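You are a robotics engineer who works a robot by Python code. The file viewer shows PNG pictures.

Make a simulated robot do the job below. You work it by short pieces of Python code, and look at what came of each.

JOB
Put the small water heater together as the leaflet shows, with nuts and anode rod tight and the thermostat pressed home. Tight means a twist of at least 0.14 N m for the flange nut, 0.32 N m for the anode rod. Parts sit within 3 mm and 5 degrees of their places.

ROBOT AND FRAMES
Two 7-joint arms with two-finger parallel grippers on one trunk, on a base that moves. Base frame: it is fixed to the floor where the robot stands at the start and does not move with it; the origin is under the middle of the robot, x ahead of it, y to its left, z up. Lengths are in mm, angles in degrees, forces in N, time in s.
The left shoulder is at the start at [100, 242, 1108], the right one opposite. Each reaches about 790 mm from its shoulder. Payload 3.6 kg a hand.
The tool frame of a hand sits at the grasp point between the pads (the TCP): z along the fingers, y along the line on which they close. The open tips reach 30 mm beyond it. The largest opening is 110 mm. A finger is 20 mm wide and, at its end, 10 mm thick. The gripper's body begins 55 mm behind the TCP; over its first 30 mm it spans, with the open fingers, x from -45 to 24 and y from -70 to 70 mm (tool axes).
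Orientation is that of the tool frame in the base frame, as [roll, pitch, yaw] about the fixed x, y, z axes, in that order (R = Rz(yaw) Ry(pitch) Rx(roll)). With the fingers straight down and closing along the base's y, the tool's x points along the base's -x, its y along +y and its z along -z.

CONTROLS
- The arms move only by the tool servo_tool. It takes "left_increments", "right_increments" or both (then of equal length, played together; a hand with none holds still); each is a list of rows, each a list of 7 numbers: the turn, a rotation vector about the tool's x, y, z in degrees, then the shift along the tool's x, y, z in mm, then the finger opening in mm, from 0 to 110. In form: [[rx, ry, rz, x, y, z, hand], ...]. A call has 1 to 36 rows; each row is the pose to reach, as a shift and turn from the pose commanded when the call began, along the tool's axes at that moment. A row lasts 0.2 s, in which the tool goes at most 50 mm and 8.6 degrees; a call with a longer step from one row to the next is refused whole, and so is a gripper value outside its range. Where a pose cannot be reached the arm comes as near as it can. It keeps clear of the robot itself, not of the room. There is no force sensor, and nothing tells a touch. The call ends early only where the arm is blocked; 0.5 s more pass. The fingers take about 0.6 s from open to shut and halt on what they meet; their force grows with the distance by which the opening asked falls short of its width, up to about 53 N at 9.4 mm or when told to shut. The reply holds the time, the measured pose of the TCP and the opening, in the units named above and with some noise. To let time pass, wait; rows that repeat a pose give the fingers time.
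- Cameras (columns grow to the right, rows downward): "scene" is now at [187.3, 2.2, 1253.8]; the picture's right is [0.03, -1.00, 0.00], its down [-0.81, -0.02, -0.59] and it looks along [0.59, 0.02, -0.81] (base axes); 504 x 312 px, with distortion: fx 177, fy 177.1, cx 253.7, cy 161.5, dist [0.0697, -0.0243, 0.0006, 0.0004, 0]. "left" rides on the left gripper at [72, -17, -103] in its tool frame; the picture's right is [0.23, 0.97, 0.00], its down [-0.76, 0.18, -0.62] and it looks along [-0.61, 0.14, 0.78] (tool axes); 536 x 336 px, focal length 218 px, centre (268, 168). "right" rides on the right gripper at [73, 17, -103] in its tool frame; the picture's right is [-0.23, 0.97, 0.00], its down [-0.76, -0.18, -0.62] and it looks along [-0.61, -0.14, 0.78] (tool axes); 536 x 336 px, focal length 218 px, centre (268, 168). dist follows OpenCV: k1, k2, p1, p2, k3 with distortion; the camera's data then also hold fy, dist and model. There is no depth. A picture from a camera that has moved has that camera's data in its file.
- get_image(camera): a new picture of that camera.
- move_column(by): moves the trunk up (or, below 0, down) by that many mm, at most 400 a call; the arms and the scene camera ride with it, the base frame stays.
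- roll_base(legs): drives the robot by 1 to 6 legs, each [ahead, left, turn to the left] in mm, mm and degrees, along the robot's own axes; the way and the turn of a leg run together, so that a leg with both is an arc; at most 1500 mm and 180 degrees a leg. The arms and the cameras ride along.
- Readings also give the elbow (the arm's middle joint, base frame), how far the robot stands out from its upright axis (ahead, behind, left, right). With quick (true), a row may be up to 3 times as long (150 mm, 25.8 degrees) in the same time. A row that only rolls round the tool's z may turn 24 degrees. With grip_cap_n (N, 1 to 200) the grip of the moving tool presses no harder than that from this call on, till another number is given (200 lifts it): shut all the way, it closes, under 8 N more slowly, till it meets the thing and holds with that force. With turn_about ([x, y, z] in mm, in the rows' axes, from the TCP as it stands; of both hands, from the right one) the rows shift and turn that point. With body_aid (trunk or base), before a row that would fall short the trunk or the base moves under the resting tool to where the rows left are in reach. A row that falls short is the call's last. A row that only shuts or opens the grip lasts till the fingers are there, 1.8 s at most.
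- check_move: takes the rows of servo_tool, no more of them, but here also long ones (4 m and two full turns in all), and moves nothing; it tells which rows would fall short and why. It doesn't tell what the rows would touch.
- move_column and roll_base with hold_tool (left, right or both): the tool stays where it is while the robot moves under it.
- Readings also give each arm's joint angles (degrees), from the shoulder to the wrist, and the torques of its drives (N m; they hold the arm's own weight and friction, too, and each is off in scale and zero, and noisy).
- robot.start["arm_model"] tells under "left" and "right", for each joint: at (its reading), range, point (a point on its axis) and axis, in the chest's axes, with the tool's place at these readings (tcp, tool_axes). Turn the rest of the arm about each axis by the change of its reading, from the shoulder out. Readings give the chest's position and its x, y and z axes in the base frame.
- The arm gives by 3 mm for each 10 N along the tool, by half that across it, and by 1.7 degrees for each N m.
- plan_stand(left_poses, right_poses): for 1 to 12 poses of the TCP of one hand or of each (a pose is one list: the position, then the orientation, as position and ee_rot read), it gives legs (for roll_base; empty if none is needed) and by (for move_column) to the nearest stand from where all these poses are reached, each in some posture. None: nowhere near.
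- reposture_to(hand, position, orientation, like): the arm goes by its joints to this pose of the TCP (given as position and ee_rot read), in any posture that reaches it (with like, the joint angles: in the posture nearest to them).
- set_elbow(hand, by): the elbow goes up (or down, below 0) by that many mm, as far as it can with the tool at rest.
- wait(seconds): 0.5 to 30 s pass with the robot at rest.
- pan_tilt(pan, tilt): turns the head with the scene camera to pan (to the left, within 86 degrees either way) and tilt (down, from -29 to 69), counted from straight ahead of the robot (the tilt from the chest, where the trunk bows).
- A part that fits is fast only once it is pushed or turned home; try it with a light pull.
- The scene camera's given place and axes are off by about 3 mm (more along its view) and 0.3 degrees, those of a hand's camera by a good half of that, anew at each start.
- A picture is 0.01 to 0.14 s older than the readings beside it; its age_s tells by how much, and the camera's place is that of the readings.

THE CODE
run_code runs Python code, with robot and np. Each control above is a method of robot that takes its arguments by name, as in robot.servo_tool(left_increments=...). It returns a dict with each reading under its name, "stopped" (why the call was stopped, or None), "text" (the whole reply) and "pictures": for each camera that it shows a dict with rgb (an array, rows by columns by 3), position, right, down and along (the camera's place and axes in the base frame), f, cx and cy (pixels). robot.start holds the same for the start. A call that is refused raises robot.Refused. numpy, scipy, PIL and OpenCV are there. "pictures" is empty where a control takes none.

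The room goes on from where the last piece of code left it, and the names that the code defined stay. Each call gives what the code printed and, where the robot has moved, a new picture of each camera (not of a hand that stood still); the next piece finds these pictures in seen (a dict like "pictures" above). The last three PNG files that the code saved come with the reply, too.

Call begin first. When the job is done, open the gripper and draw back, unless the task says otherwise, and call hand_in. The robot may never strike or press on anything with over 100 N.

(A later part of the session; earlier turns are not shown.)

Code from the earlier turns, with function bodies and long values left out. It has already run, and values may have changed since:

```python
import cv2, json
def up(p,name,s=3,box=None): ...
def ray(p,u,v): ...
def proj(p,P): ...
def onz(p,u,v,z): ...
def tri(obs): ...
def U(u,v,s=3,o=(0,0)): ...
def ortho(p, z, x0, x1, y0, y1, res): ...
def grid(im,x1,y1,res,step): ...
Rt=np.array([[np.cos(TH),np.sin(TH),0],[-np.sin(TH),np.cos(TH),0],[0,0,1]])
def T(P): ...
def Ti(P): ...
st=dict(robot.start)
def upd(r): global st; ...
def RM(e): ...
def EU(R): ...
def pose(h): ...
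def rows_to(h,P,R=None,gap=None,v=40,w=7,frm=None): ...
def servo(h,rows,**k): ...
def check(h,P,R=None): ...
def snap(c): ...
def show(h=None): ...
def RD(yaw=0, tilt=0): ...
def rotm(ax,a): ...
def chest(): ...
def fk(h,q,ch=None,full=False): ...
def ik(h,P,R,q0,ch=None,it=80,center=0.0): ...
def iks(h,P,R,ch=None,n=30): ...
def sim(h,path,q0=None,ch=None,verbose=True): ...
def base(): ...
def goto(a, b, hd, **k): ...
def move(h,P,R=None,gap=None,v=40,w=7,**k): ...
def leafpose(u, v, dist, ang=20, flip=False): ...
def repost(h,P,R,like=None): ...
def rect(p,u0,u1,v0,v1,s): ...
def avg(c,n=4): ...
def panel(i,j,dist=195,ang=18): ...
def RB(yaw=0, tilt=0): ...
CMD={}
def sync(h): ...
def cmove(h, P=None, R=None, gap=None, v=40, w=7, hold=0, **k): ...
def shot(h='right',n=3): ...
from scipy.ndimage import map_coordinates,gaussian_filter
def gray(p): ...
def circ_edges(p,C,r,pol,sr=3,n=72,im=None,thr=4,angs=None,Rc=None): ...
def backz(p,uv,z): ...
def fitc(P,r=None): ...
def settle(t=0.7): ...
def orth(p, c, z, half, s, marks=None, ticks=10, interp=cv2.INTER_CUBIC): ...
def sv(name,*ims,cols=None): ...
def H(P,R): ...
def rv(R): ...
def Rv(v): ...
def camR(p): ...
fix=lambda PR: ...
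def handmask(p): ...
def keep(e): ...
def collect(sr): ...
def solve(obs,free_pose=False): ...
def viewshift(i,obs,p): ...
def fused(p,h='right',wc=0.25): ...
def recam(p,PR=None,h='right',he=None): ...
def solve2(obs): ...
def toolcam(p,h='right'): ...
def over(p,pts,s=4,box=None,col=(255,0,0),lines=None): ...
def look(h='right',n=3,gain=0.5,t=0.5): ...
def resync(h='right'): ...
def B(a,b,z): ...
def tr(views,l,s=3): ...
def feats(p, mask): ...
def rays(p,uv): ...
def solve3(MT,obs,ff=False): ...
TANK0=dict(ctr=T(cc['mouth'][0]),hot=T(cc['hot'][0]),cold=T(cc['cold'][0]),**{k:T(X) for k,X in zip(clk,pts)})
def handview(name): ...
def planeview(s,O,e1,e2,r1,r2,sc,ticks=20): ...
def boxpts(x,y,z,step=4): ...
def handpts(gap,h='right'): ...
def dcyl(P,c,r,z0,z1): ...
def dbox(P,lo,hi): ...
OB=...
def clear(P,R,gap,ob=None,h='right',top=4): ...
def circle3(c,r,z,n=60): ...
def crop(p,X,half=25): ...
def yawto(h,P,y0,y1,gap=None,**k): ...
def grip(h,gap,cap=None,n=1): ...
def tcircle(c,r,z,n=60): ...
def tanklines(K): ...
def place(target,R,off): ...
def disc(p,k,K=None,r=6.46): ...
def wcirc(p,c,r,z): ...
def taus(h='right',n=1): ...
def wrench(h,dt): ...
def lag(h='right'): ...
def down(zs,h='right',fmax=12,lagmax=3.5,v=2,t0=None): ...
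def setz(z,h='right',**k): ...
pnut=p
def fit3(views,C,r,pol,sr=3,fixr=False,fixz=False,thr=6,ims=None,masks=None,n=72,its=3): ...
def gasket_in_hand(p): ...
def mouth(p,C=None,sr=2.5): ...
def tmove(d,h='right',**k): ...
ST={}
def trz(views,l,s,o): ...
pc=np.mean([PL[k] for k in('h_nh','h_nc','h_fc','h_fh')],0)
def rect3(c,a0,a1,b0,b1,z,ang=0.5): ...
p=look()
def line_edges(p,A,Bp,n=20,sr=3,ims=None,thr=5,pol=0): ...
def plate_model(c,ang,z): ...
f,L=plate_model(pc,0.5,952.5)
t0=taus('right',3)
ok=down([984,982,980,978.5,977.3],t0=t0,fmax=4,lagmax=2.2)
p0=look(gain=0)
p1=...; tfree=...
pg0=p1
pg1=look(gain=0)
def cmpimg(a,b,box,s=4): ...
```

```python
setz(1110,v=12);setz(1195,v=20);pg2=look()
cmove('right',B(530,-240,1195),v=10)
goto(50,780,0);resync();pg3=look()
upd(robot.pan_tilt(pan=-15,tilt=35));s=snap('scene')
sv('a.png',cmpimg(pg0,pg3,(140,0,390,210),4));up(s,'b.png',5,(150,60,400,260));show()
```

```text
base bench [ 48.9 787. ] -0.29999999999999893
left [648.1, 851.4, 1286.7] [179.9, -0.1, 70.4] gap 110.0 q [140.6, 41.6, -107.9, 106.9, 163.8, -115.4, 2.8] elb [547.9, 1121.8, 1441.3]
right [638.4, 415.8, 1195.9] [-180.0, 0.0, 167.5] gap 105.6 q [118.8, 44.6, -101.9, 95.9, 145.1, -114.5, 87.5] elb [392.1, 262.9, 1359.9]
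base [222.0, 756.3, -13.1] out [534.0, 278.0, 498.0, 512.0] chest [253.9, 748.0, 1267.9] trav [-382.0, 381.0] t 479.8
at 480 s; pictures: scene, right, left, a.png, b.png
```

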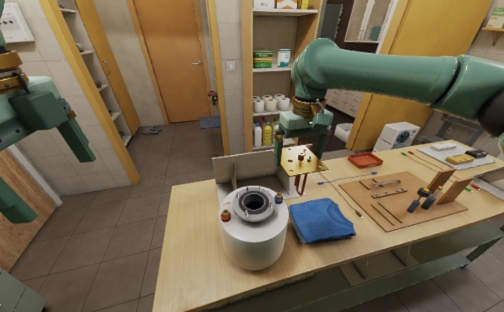

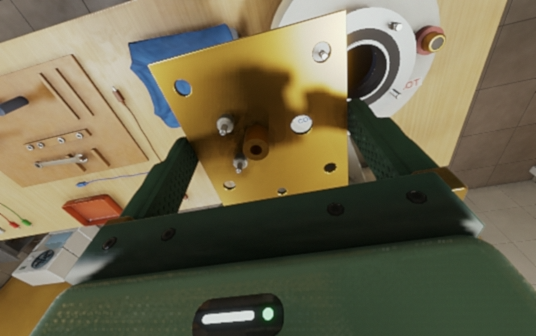

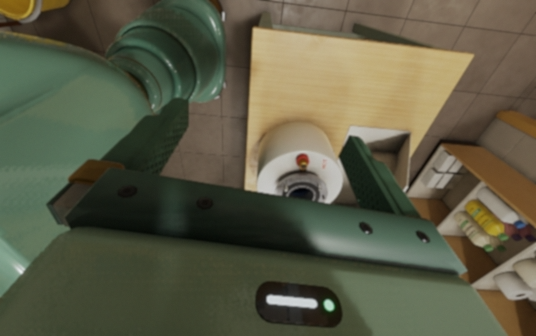

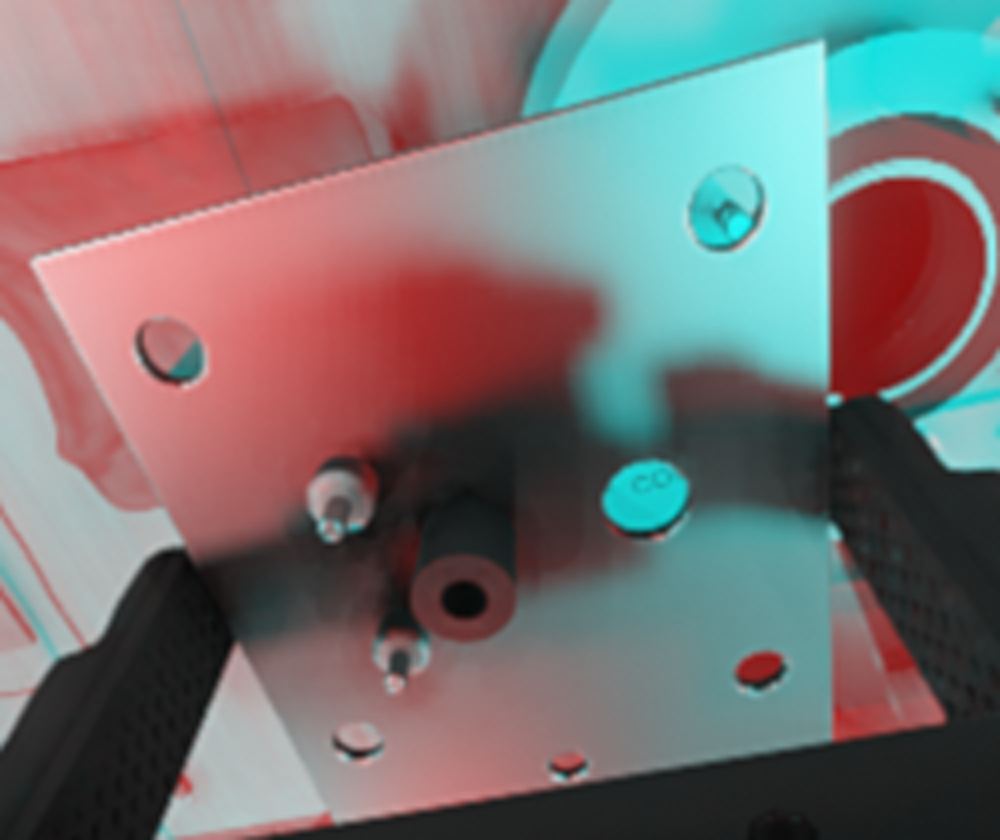

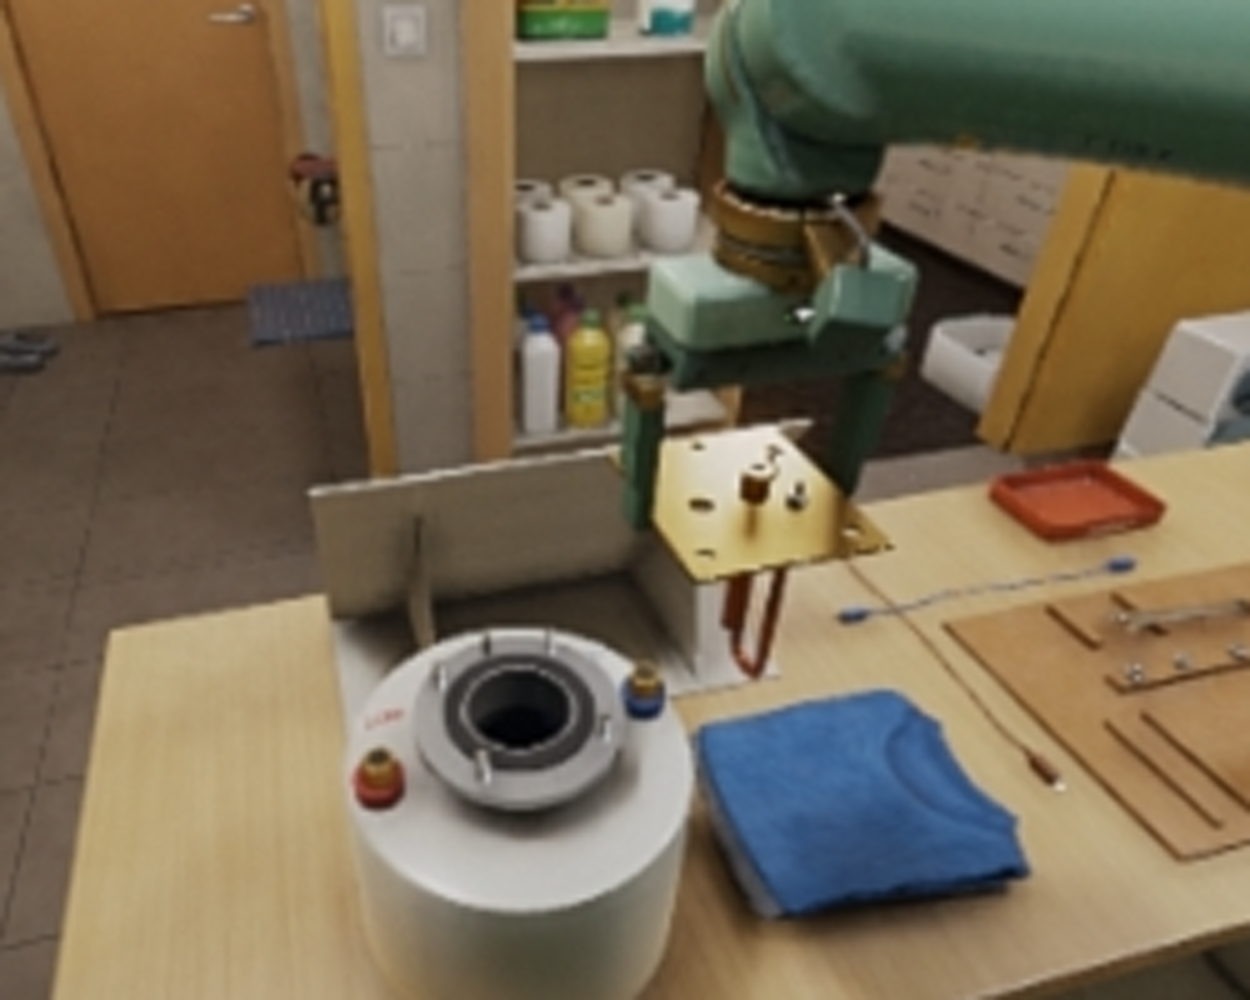

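```python
np.set_printoptions(precision=2)
def plate_in_hand(p,z=24.3):
    q=toolcam(p);out={}
    for y in(-52.8,52.8):
        e=np.vstack([line_edges(q,np.array([52,y,z]),np.array([16,y,z]),14),line_edges(q,np.array([-18,y,z]),np.array([-50,y,z]),10)]);W=backz(q,e,z);co=np.polyfit(W[:,0],W[:,1],1);out[y]=(np.degrees(co[0]).round(2),co[1].round(2))
    for k,(x,y,r) in {'nh':(42,40,4.8),'nc':(42,-40,4.8),'fh':(-38,40,4.8),'fc':(-38,-40,4.8),'pin':(-54,0,3.6),'an':(2,24,6.2)}.items():
        C=np.array([x,y,z+1.2])
        for it in range(3):
            e=circ_edges(q,C,r,0,sr=2,n=32,im=p['rgb'][...,2].astype(float)-0.5*p['rgb'][...,0],thr=3);xx,m=fitc(backz(q,e,C[2]));C[:2]=xx[:2]
        out[k]=(xx,round(m,2))
    return out
for pp in (pg1,pg2,pg3):print(plate_in_hand(pp))
TC=np.array([561.6,659.3]);TY=7.73;PO=np.array([2.1,0,0])
R=RB(TY);cmove('right',place(B(*TC,1190),R,PO),R,v=12);look();cmove('right',place(B(*TC,1183),R,PO),R,v=3);p=look()
print(disc(p,'hot'));s=snap('scene')
TANK=dict(TANK0,**ST)
sv('a.png',over(p,[],5,(140,0,400,200),lines=tanklines(TANK)));up(s,'b.png',6,(190,100,340,260))
```

```text
{-52.8: (np.float64(0.13), np.float64(-52.45)), 52.8: (np.float64(0.03), np.float64(52.67)), 'nh': (array([41.45, 39.24,  5.  ]), np.float64(0.16)), 'nc': (array([ 41.6 , -40.38,   4.98]), np.float64(0.06)), 'fh': (array([-37.29,  39.74,   3.98]), np.float64(0.23)), 'fc': (array([-37.16, -39.63,   3.83]), np.float64(0.21)), 'pin': (array([-53.19,   0.21,   2.88]), np.float64(0.2)), 'an': (array([ 0.25, 24.8 ,  6.43]), np.float64(0.33))}
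{-52.8: (np.float64(0.33), np.float64(-53.4)), 52.8: (np.float64(-0.32), np.float64(52.65)), 'nh': (array([41.7 , 39.64,  4.63]), np.float64(0.3)), 'nc': (array([ 41.48, -40.25,   5.05]), np.float64(0.05)), 'fh': (array([-38.  ,  40.24,   5.01]), np.float64(0.22)), 'fc': (array([-37.08, -39.56,   3.87]), np.float64(0.23)), 'pin': (array([-52.93,   0.11,   2.83]), np.float64(0.14)), 'an': (array([ 2.31, 23.85,  6.44]), np.float64(0.17))}
{-52.8: (np.float64(-0.3), np.float64(-52.63)), 52.8: (np.float64(0.02), np.float64(52.82)), 'nh': (array([41.79, 39.71,  4.39]), np.float64(0.13)), 'nc': (array([ 41.82, -39.56,   4.35]), np.float64(0.16)), 'fh': (array([-37.51,  40.15,   5.13]), np.float64(0.27)), 'fc': (array([-37.17, -39.29,   3.91]), np.float64(0.2)), 'pin': (array([-52.95,   0.29,   2.84]), np.float64(0.18)), 'an': (array([ 2.32, 23.81,  6.53]), np.float64(0.18))}
(array([ 549.44,  751.67, 1002.41]), np.float64(0.09), 13)
at 484 s; pictures: scene, right, a.png, b.png
```

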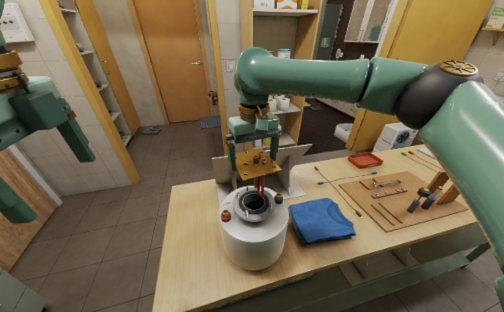

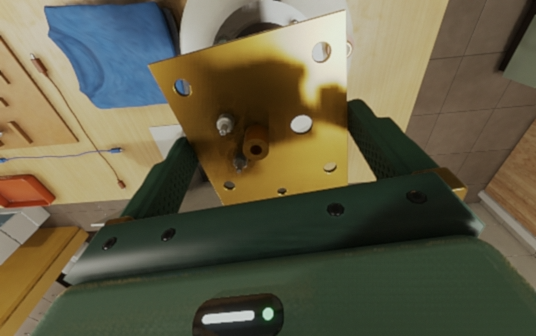

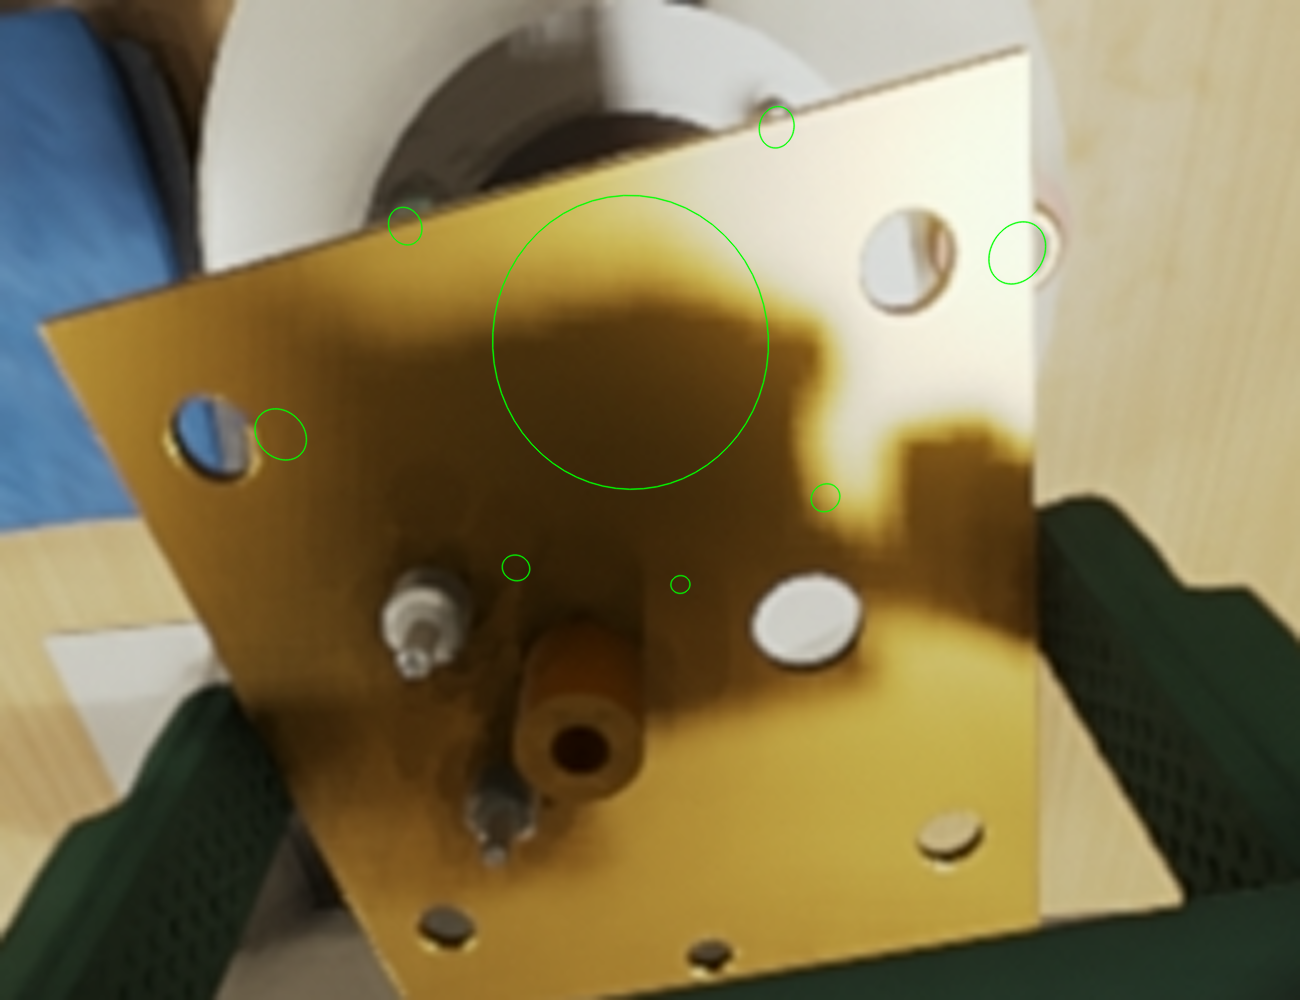

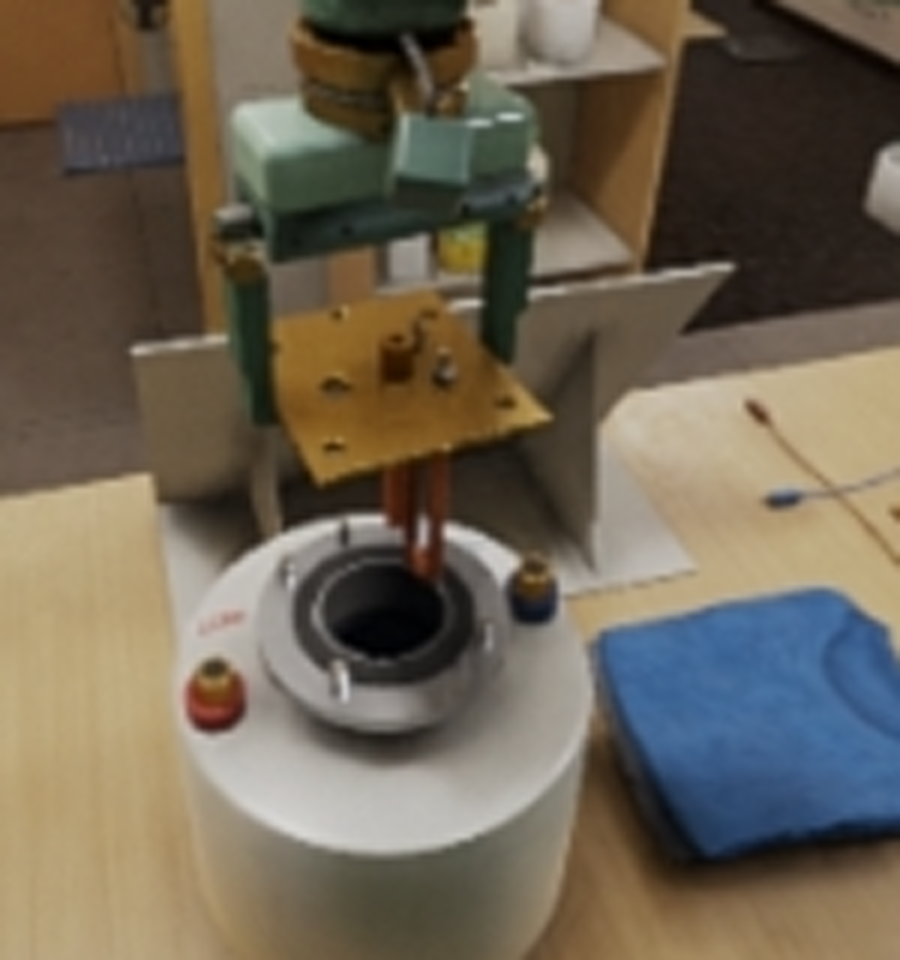

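```python
np.set_printoptions(precision=1)
tmove([0,3,0]);setz(1160,v=6);t0=taus('right',3)
ok=down([1150,1145,1140,1135,1130,1124,1118,1110,1100],t0=t0,fmax=5,lagmax=2.5,v=3)
s=snap('scene');up(s,'b.png',6,(190,100,340,260));p=look()
sv('a.png',over(p,[],5,(120,0,420,200),lines=tanklines(TANK)));print(disc(p,'hot'),disc(p,'cold'))
```

```text
z 1150 lag [-0.1 -0.4  0. ] F [ 2.5  1.5 -0.1] Tz 0.05 gap 105.6
z 1145 lag [-0.  -1.5  0.2] F [1.3 1.  0.7] Tz 0.01 gap 105.6
z 1140 lag [-0.8 -0.9  0.1] F [ 3.4  1.9 -0.6] Tz 0.04 gap 105.6
z 1135 lag [ 0.6 -0.1  0.5] F [ 3.2  1.9 -0. ] Tz 0.05 gap 105.6
z 1130 lag [ 0.1 -0.7 -0.9] F [ 0.3 -0.6 -0.1] Tz 0.0 gap 105.6
z 1124 lag [ 1. -1.  0.] F [ 3.5  1.6 -0.1] Tz 0.01 gap 105.6
z 1118 lag [0.  0.  0.7] F [ 2.3 -0.2 -0.2] Tz 0.01 gap 105.6
z 1110 lag [ 1.3  0.  -0.5] F [ 2.2  0.  -0.5] Tz 0.0 gap 105.6
z 1100 lag [ 1.4  0.8 -0.3] F [ 2.3 -0.1 -0.1] Tz 0.01 gap 105.6
(array([ 549.7,  751. , 1002.4]), np.float64(0.16), 36) (array([ 574.6,  567.9, 1002.2]), np.float64(0.23), 25)
at 495 s; pictures: scene, right, b.png, a.png
```

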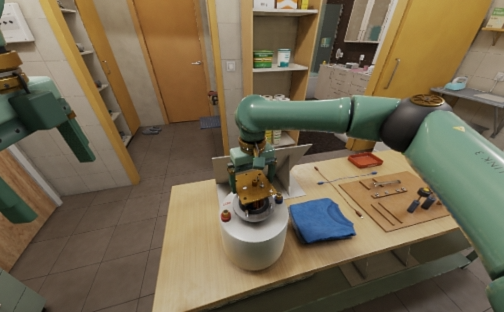

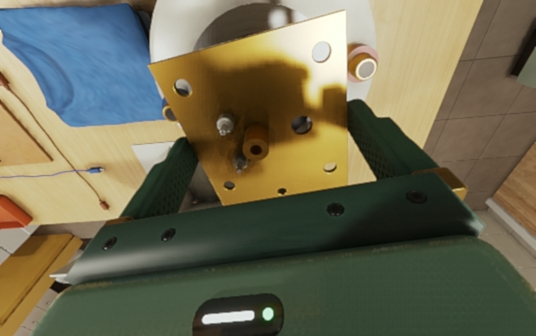

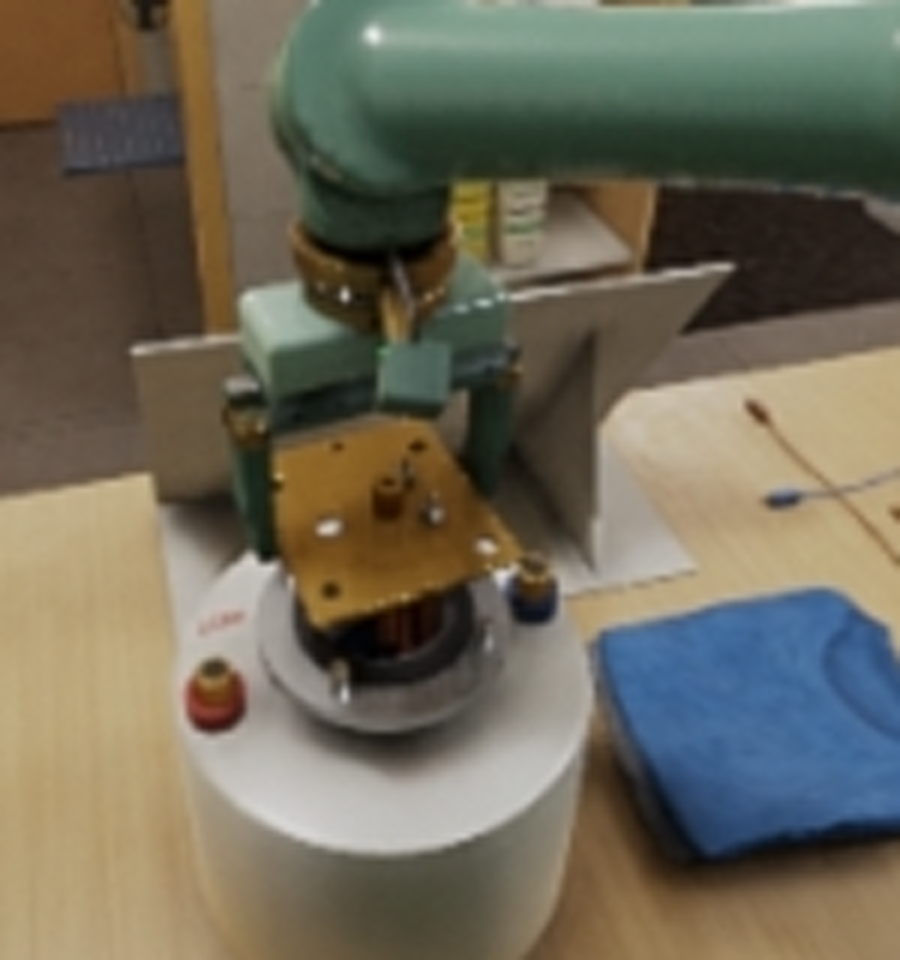

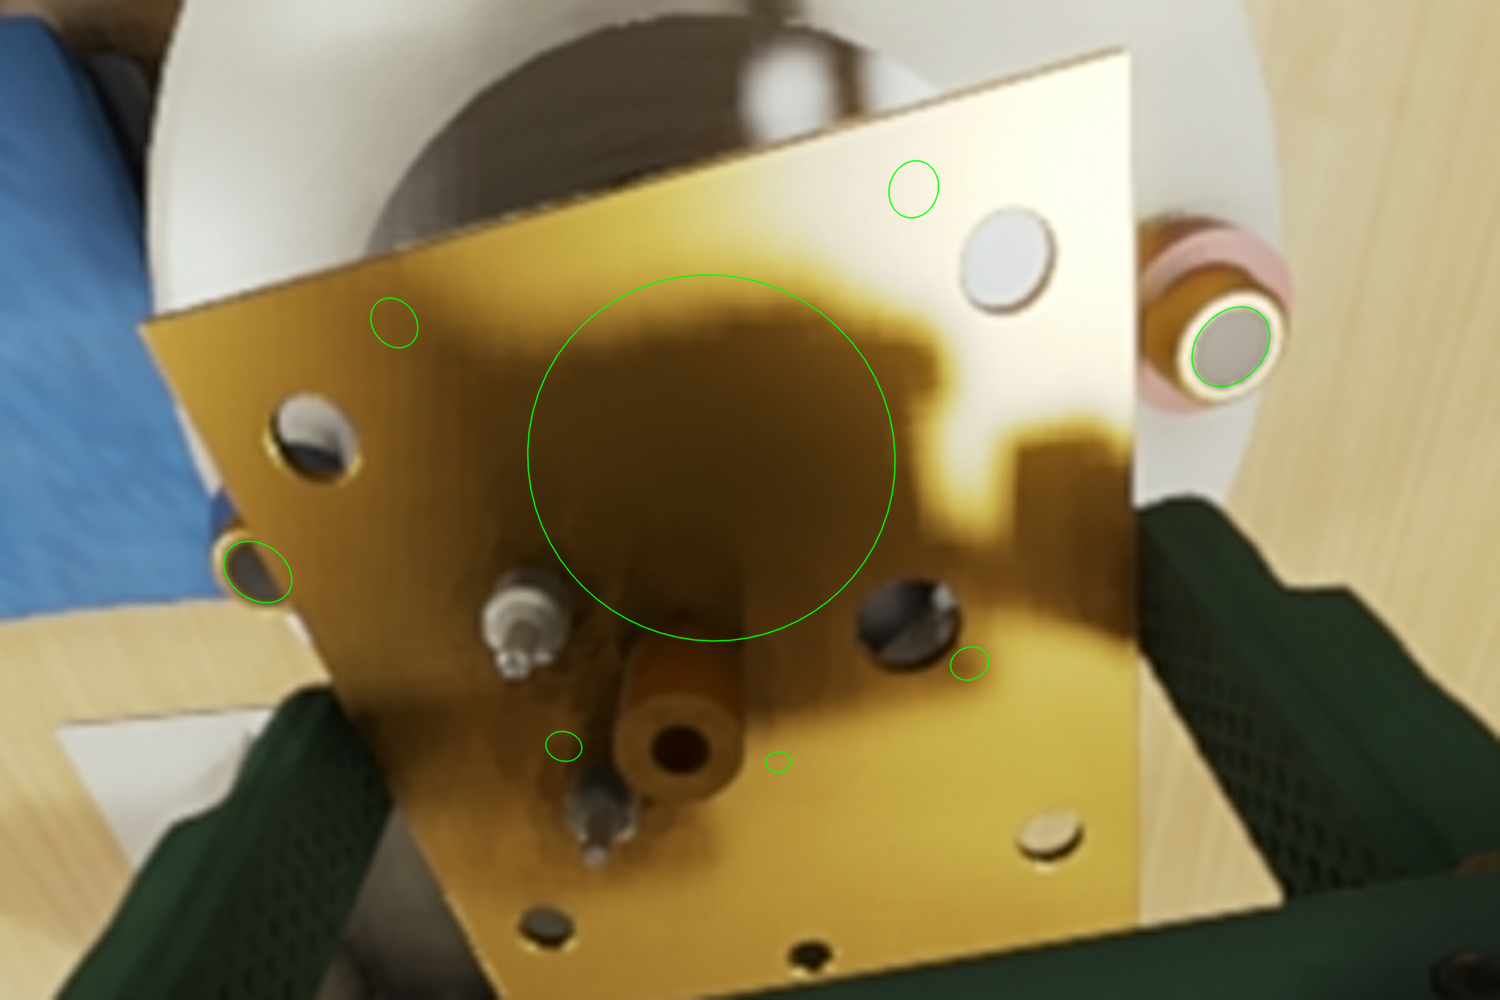

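```python
R=RB(TY);cmove('right',place(B(*TC,1095),R,PO),R,v=2);cmove('right',place(B(*TC,1062),R,PO),R,v=5);look();cmove('right',place(B(*TC,1054.3),R,PO),R,v=2);p=look()
def intool(p,X): P,R=p['fus'];return R.T@(Ti(X)-P)
def holes_lines(p,z=(24.3,27.5)):
    return [(wcirc(p,c,4.9,zz),col) for c in[(41.7,39.6),(41.7,-39.8),(-37.5,39.8),(-37.5,-39.6)] for zz,col in zip(z,[(255,0,0),(0,255,255)])]
def studview(p,name):
    L=[circle3(TANK[k],3.3,TANK[k][2]) for k in('nh','nc','fh','fc')]+holes_lines(p)
    ims=[]
    for LL in([],L): ims+=[over(p,[],12,crop(p,Ti(TANK[k]),17),lines=LL) for k in('nc','nh','fc','fh')]
    sv(name,*ims,cols=4)
h,c=disc(p,'hot'),disc(p,'cold');print(h,c);np.set_printoptions(precision=2)
print('stub mid in tool',intool(p,(h[0]+c[0])/2),'model',intool(p,np.r_[TC,1002]),(TANK0['hot']+TANK0['cold'])/2,'yaw',EU(Rt@p['fus'][1]))
studview(p,'a.png')
```

```text
(array([ 549.3,  751. , 1002.4]), np.float64(0.23), 36) (array([ 573.9,  568.5, 1002.2]), np.float64(0.33), 36)
stub mid in tool [ 2.47  0.14 52.18] model [ 2.48 -0.27 52.48] [ 561.79  659.26 1002.29] yaw [-179.82    0.35 -172.57]
at 500 s; pictures: scene, right, a.png
```

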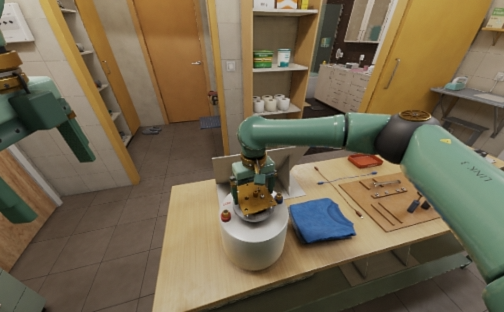

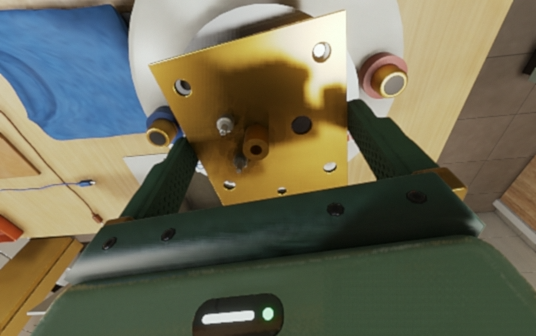

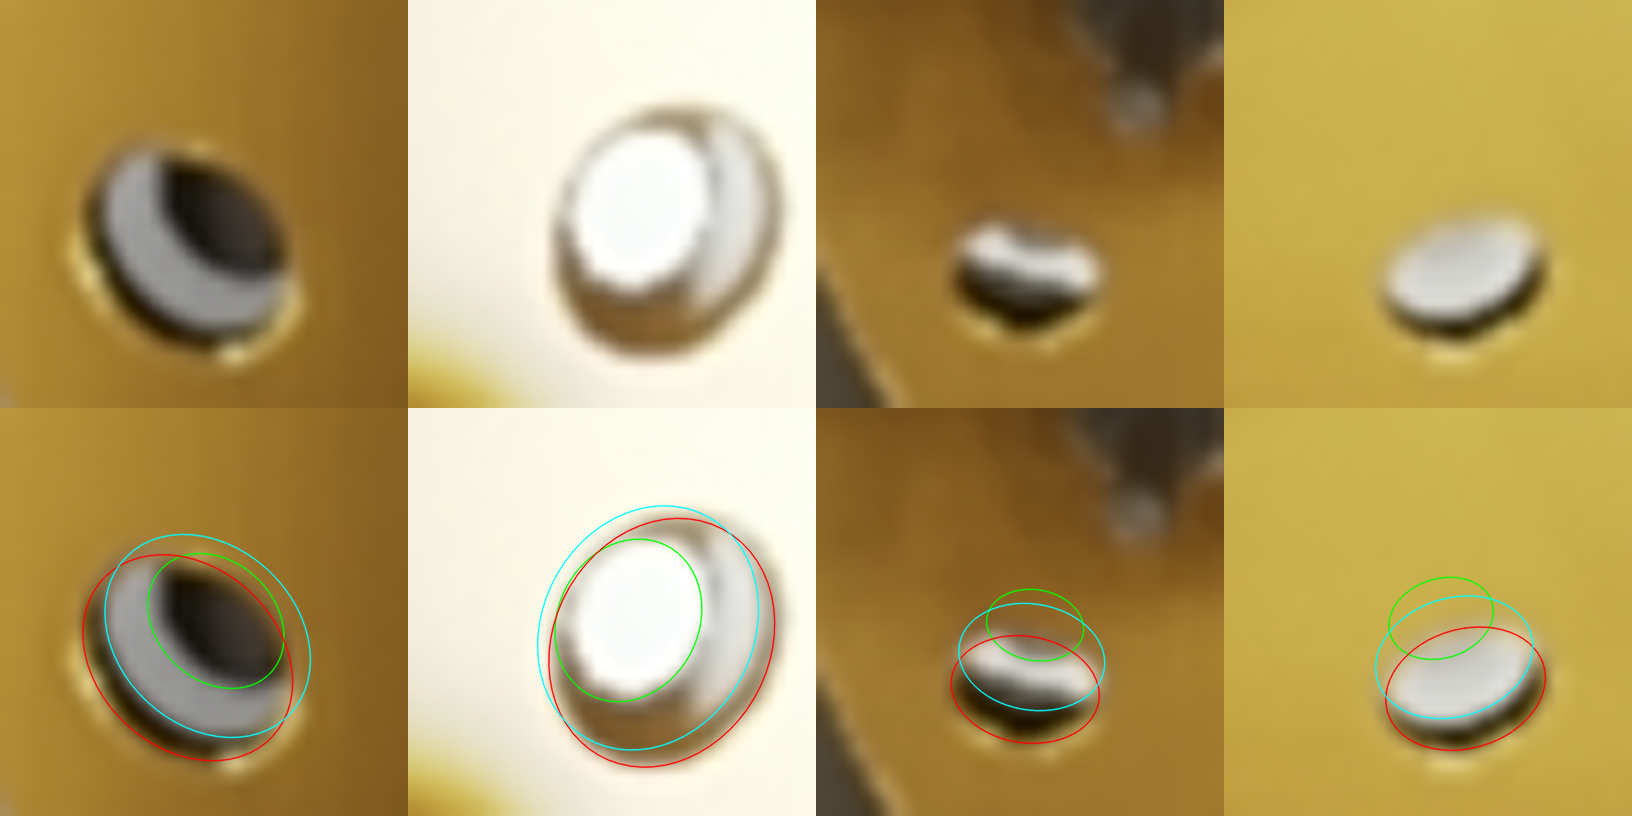

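```python
np.set_printoptions(precision=1)
P,R=CMD['right'];cmove('right',P+R@[0.2,0,0],Rv([0,0,0.15])@R);t0=taus('right',3)
ok=down([1053,1052,1051,1050,1049,1047.5,1046,1044,1042,1040],t0=t0,fmax=4,lagmax=2,v=1.5);p=look(gain=0);print(T(p['fus'][0]))
studview(p,'a.png')
```

```text
z 1053 lag [-1.3 -1.6 -0.6] F [-0.8 -0.1  0.3] Tz -0.02 gap 105.6
z 1052 lag [-0.3 -1.  -0.5] F [-0.3 -0.3  0.5] Tz -0.01 gap 105.6
z 1051 lag [-0.3 -0.8  0.1] F [ 0.4 -0.2  0.1] Tz 0.02 gap 105.6
z 1050 lag [-1.3  0.7 -0.4] F [-0.1 -0.3  0.2] Tz -0.06 gap 105.6
z 1049 lag [-1.3  0.9  0.2] F [ 0.2 -0.3  0.5] Tz 0.01 gap 105.6
z 1047.5 lag [-0.1 -0.6 -0.6] F [-0.  -0.3  0.2] Tz -0.0 gap 105.6
z 1046 lag [ 0.3 -0.1 -0.1] F [ 1.8  0.6 -1.6] Tz 0.04 gap 105.6
z 1044 lag [-1.6 -0.5 -0.1] F [1.8 1.6 0.3] Tz -0.05 gap 105.6
z 1042 lag [-0.5 -0.4  0.8] F [ 0.8  0.4 -0.4] Tz -0.05 gap 105.6
z 1040 lag [-1.1 -0.3 -0.6] F [-0.2 -0.5  0.5] Tz -0.01 gap 105.6
[ 562.7  659.4 1039.8]
at 508 s; pictures: scene, right, a.png
```

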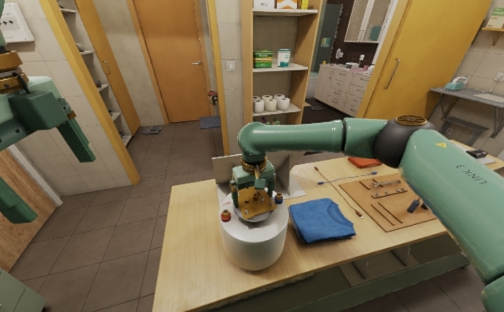

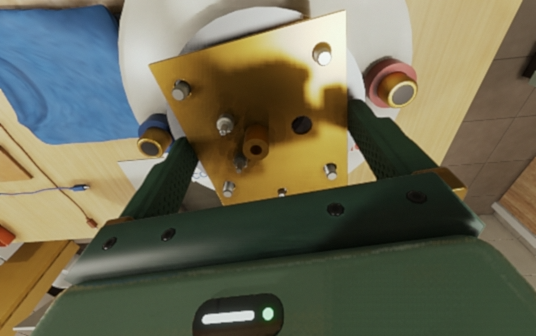

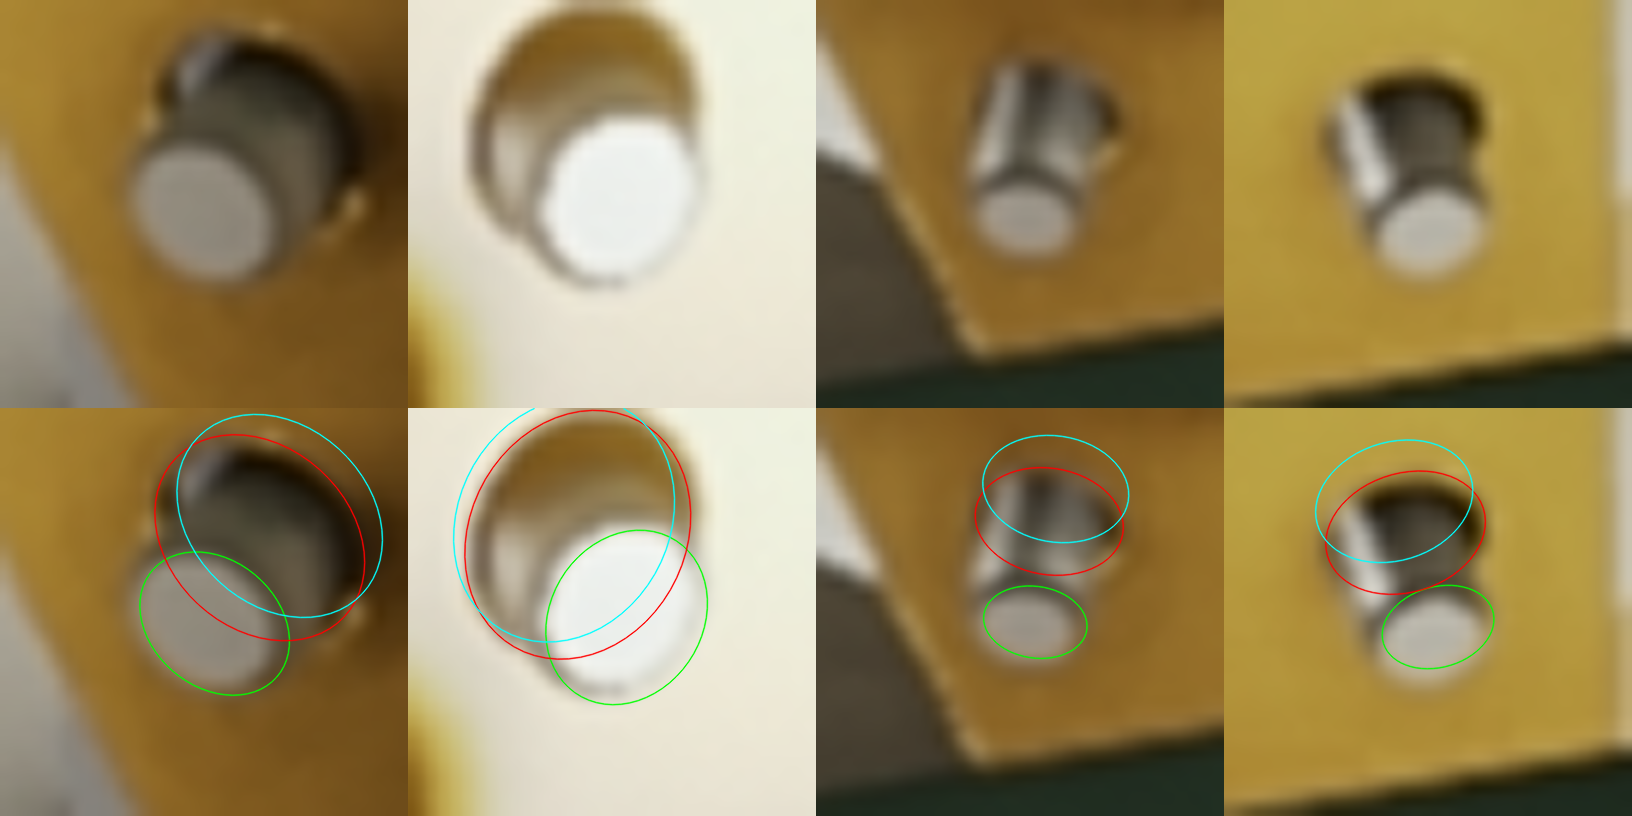

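```python
ok=down([1038.5,1037,1036,1035,1034,1033],t0=t0,fmax=7,lagmax=2.5,v=1.5);p=look(gain=0);print(T(p['fus'][0]));zc=p['fus'][0][2]
setz(zc+0.2);grip('right',110);settle();setz(1048,v=2);setz(1085,v=12);p1=look()
cmove('right',B(*TC,1085),RB(97.7));p2=look()
cmove('right',B(*TC,1085),RB(187.7));p3=look()
R=RB(97.7,40);cmove('right',B(*TC,1010)-R[:,2]*100,R);p4=look()
f,L=plate_model(TC,TY,1011.5)
sv('a.png',*[over(p,[],4,(160,10,380,180),lines=L) for p in(p1,p2,p3,p4)],cols=2);plv=[p1,p2,p3,p4]
```

```text
z 1038.5 lag [ 1.4 -0.5  0. ] F [-0.4 -0.3  0.1] Tz -0.02 gap 105.6
z 1037 lag [-1.1 -1.3  0. ] F [ 0.5 -0.4  0.4] Tz 0.02 gap 105.6
z 1036 lag [-1.3 -1.1  0.6] F [ 0.8 -0.5  0.6] Tz 0.03 gap 105.6
z 1035 lag [-0.2 -0.9  0.3] F [-0.2 -0.7  4.6] Tz -0.09 gap 105.6
z 1034 lag [-0.2 -0.9  1.3] F [-0.4 -1.8  7.3] Tz -0.05 gap 105.6
contact
[ 563.2  659.8 1034.9]
at 527 s; pictures: scene, right, a.png
```

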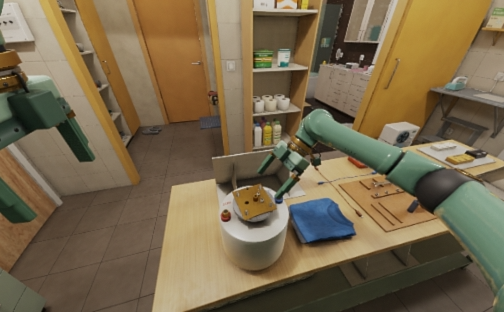

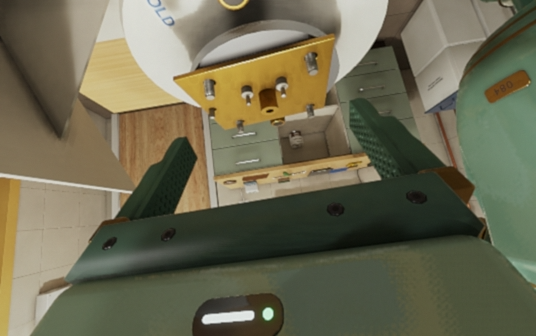

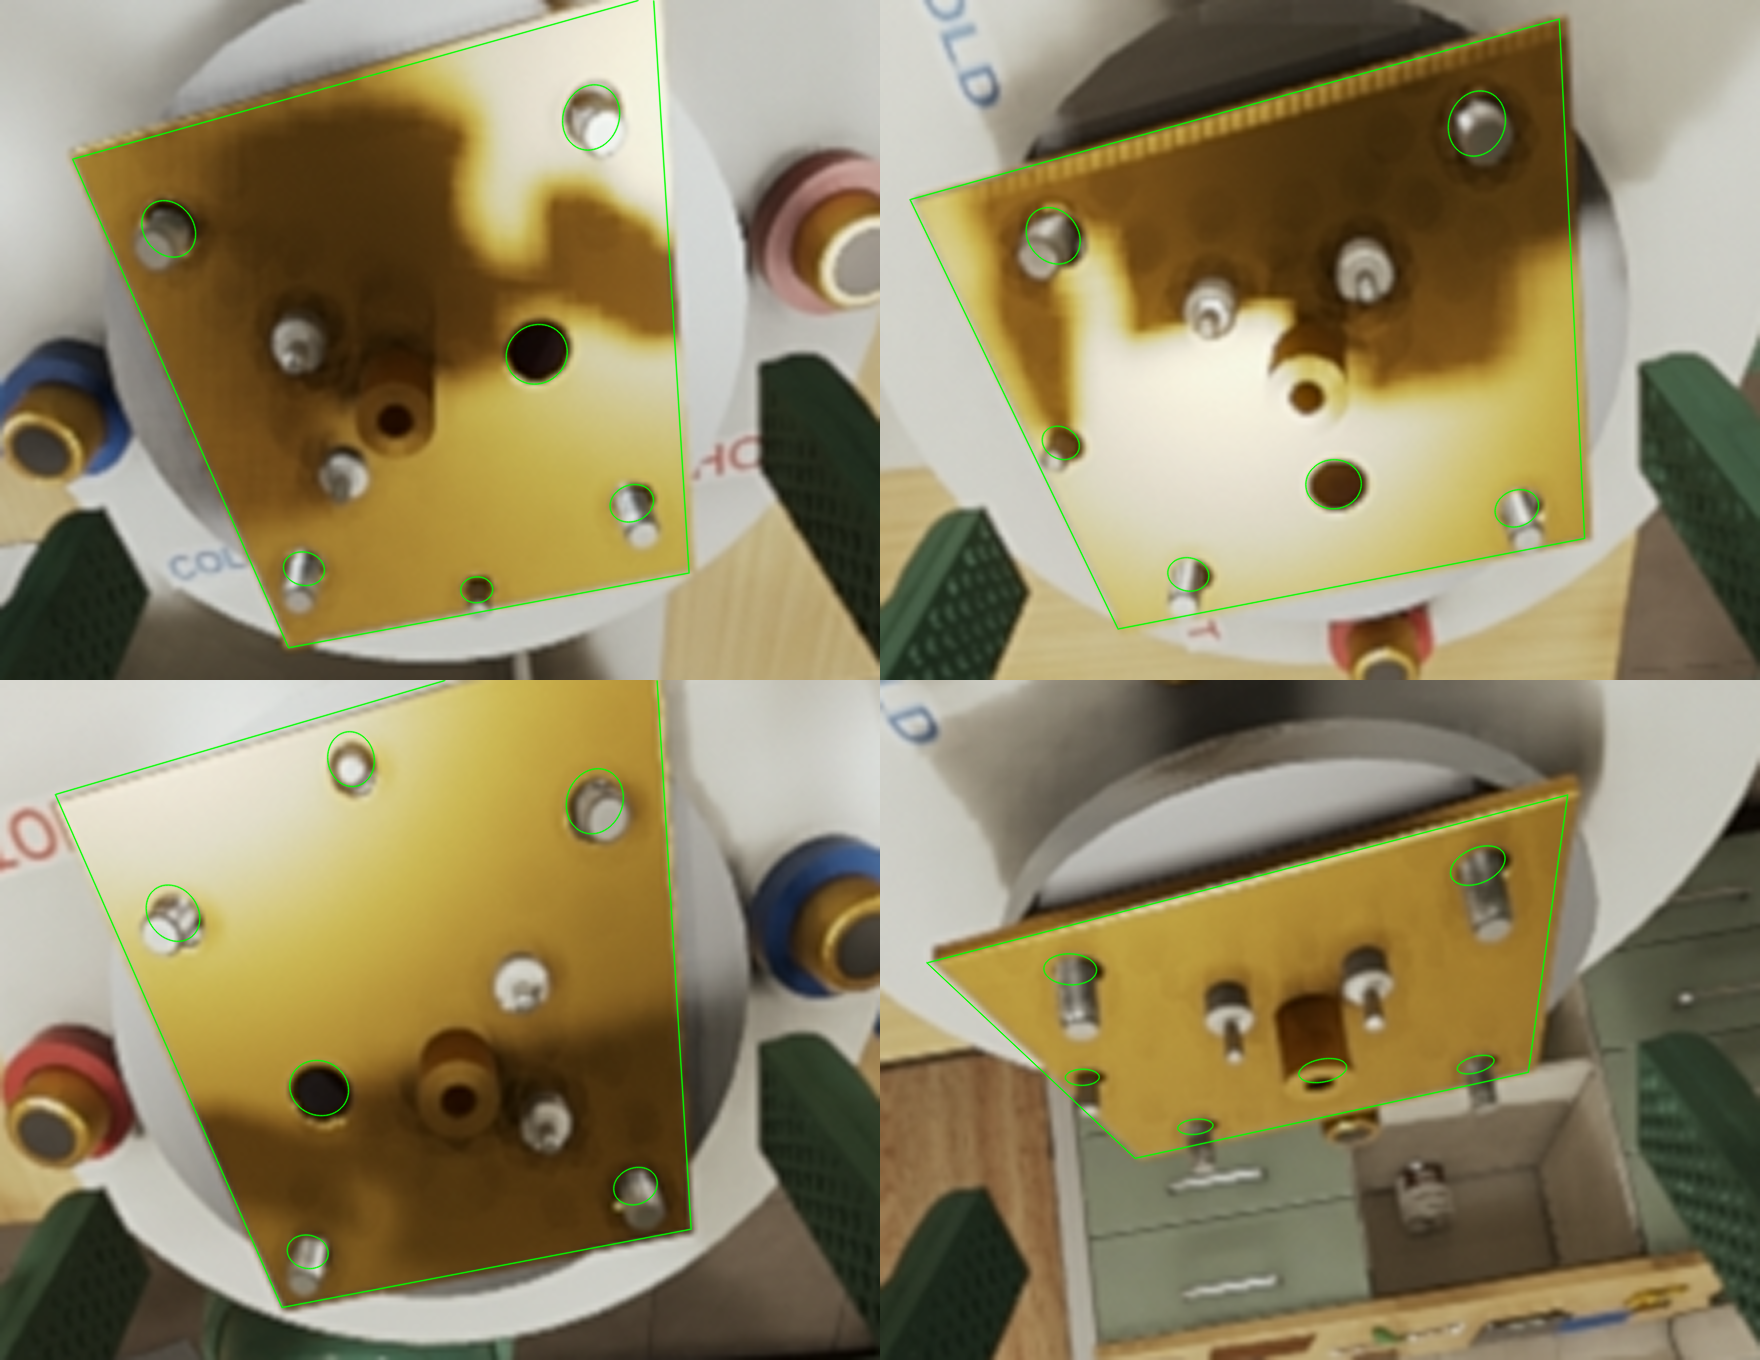

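```python
del OB['plate']
cmove('right',B(520,580,1140),RB(120));cmove('right',B(520,560,1140),RB(180))
goto(60,200,0);resync();upd(robot.pan_tilt(pan=-15,tilt=50))
NUT={'n1':[621.7,42.4],'n2':[622.5,-12.7],'n3':[623.0,-76.4],'n4':[622.3,-108.4]}
cmove('right',B(610,15,1100),RB(180),gap=60);look();print(clear(B(605,15,875),RB(180),60))
cmove('right',B(605,15,875),v=25);nv1=look()
def hexl(c,ang,z,af=13):
    a=np.radians(ang+30+60*np.arange(7));r=af/2/np.cos(np.pi/6);return np.c_[c[0]+r*np.cos(a),c[1]+r*np.sin(a),np.full(7,z)]@Rt
ims=[]
for p in (nv1,pnut):
    for k,c in NUT.items():ims.append(orth(p,c,824,14,15,[(*c,3.6),(*c,6.5)],ticks=5))
sv('a.png',*ims,cols=4);show('right')
```

```text
base bench [ 64.5 210.8] 0.0
[(28.0, 'fing', 'strip'), (29.8, 'box', 'th'), (43.9, 'body', 'th'), (50.1, 'box', 'thh')]
right [592.9, -120.8, 874.7] [179.9, 0.0, -12.9] gap 60.1 q [54.9, 21.8, -55.3, 67.3, 84.9, -108.9, -110.9] elb [314.3, -205.6, 1083.9]
base [109.6, 191.3, -12.8] out [642.0, 280.0, 499.0, 414.0] chest [138.5, 180.7, 1266.8] trav [-381.0, 383.0] t 543.2
at 543 s; pictures: scene, right, left, a.png
```

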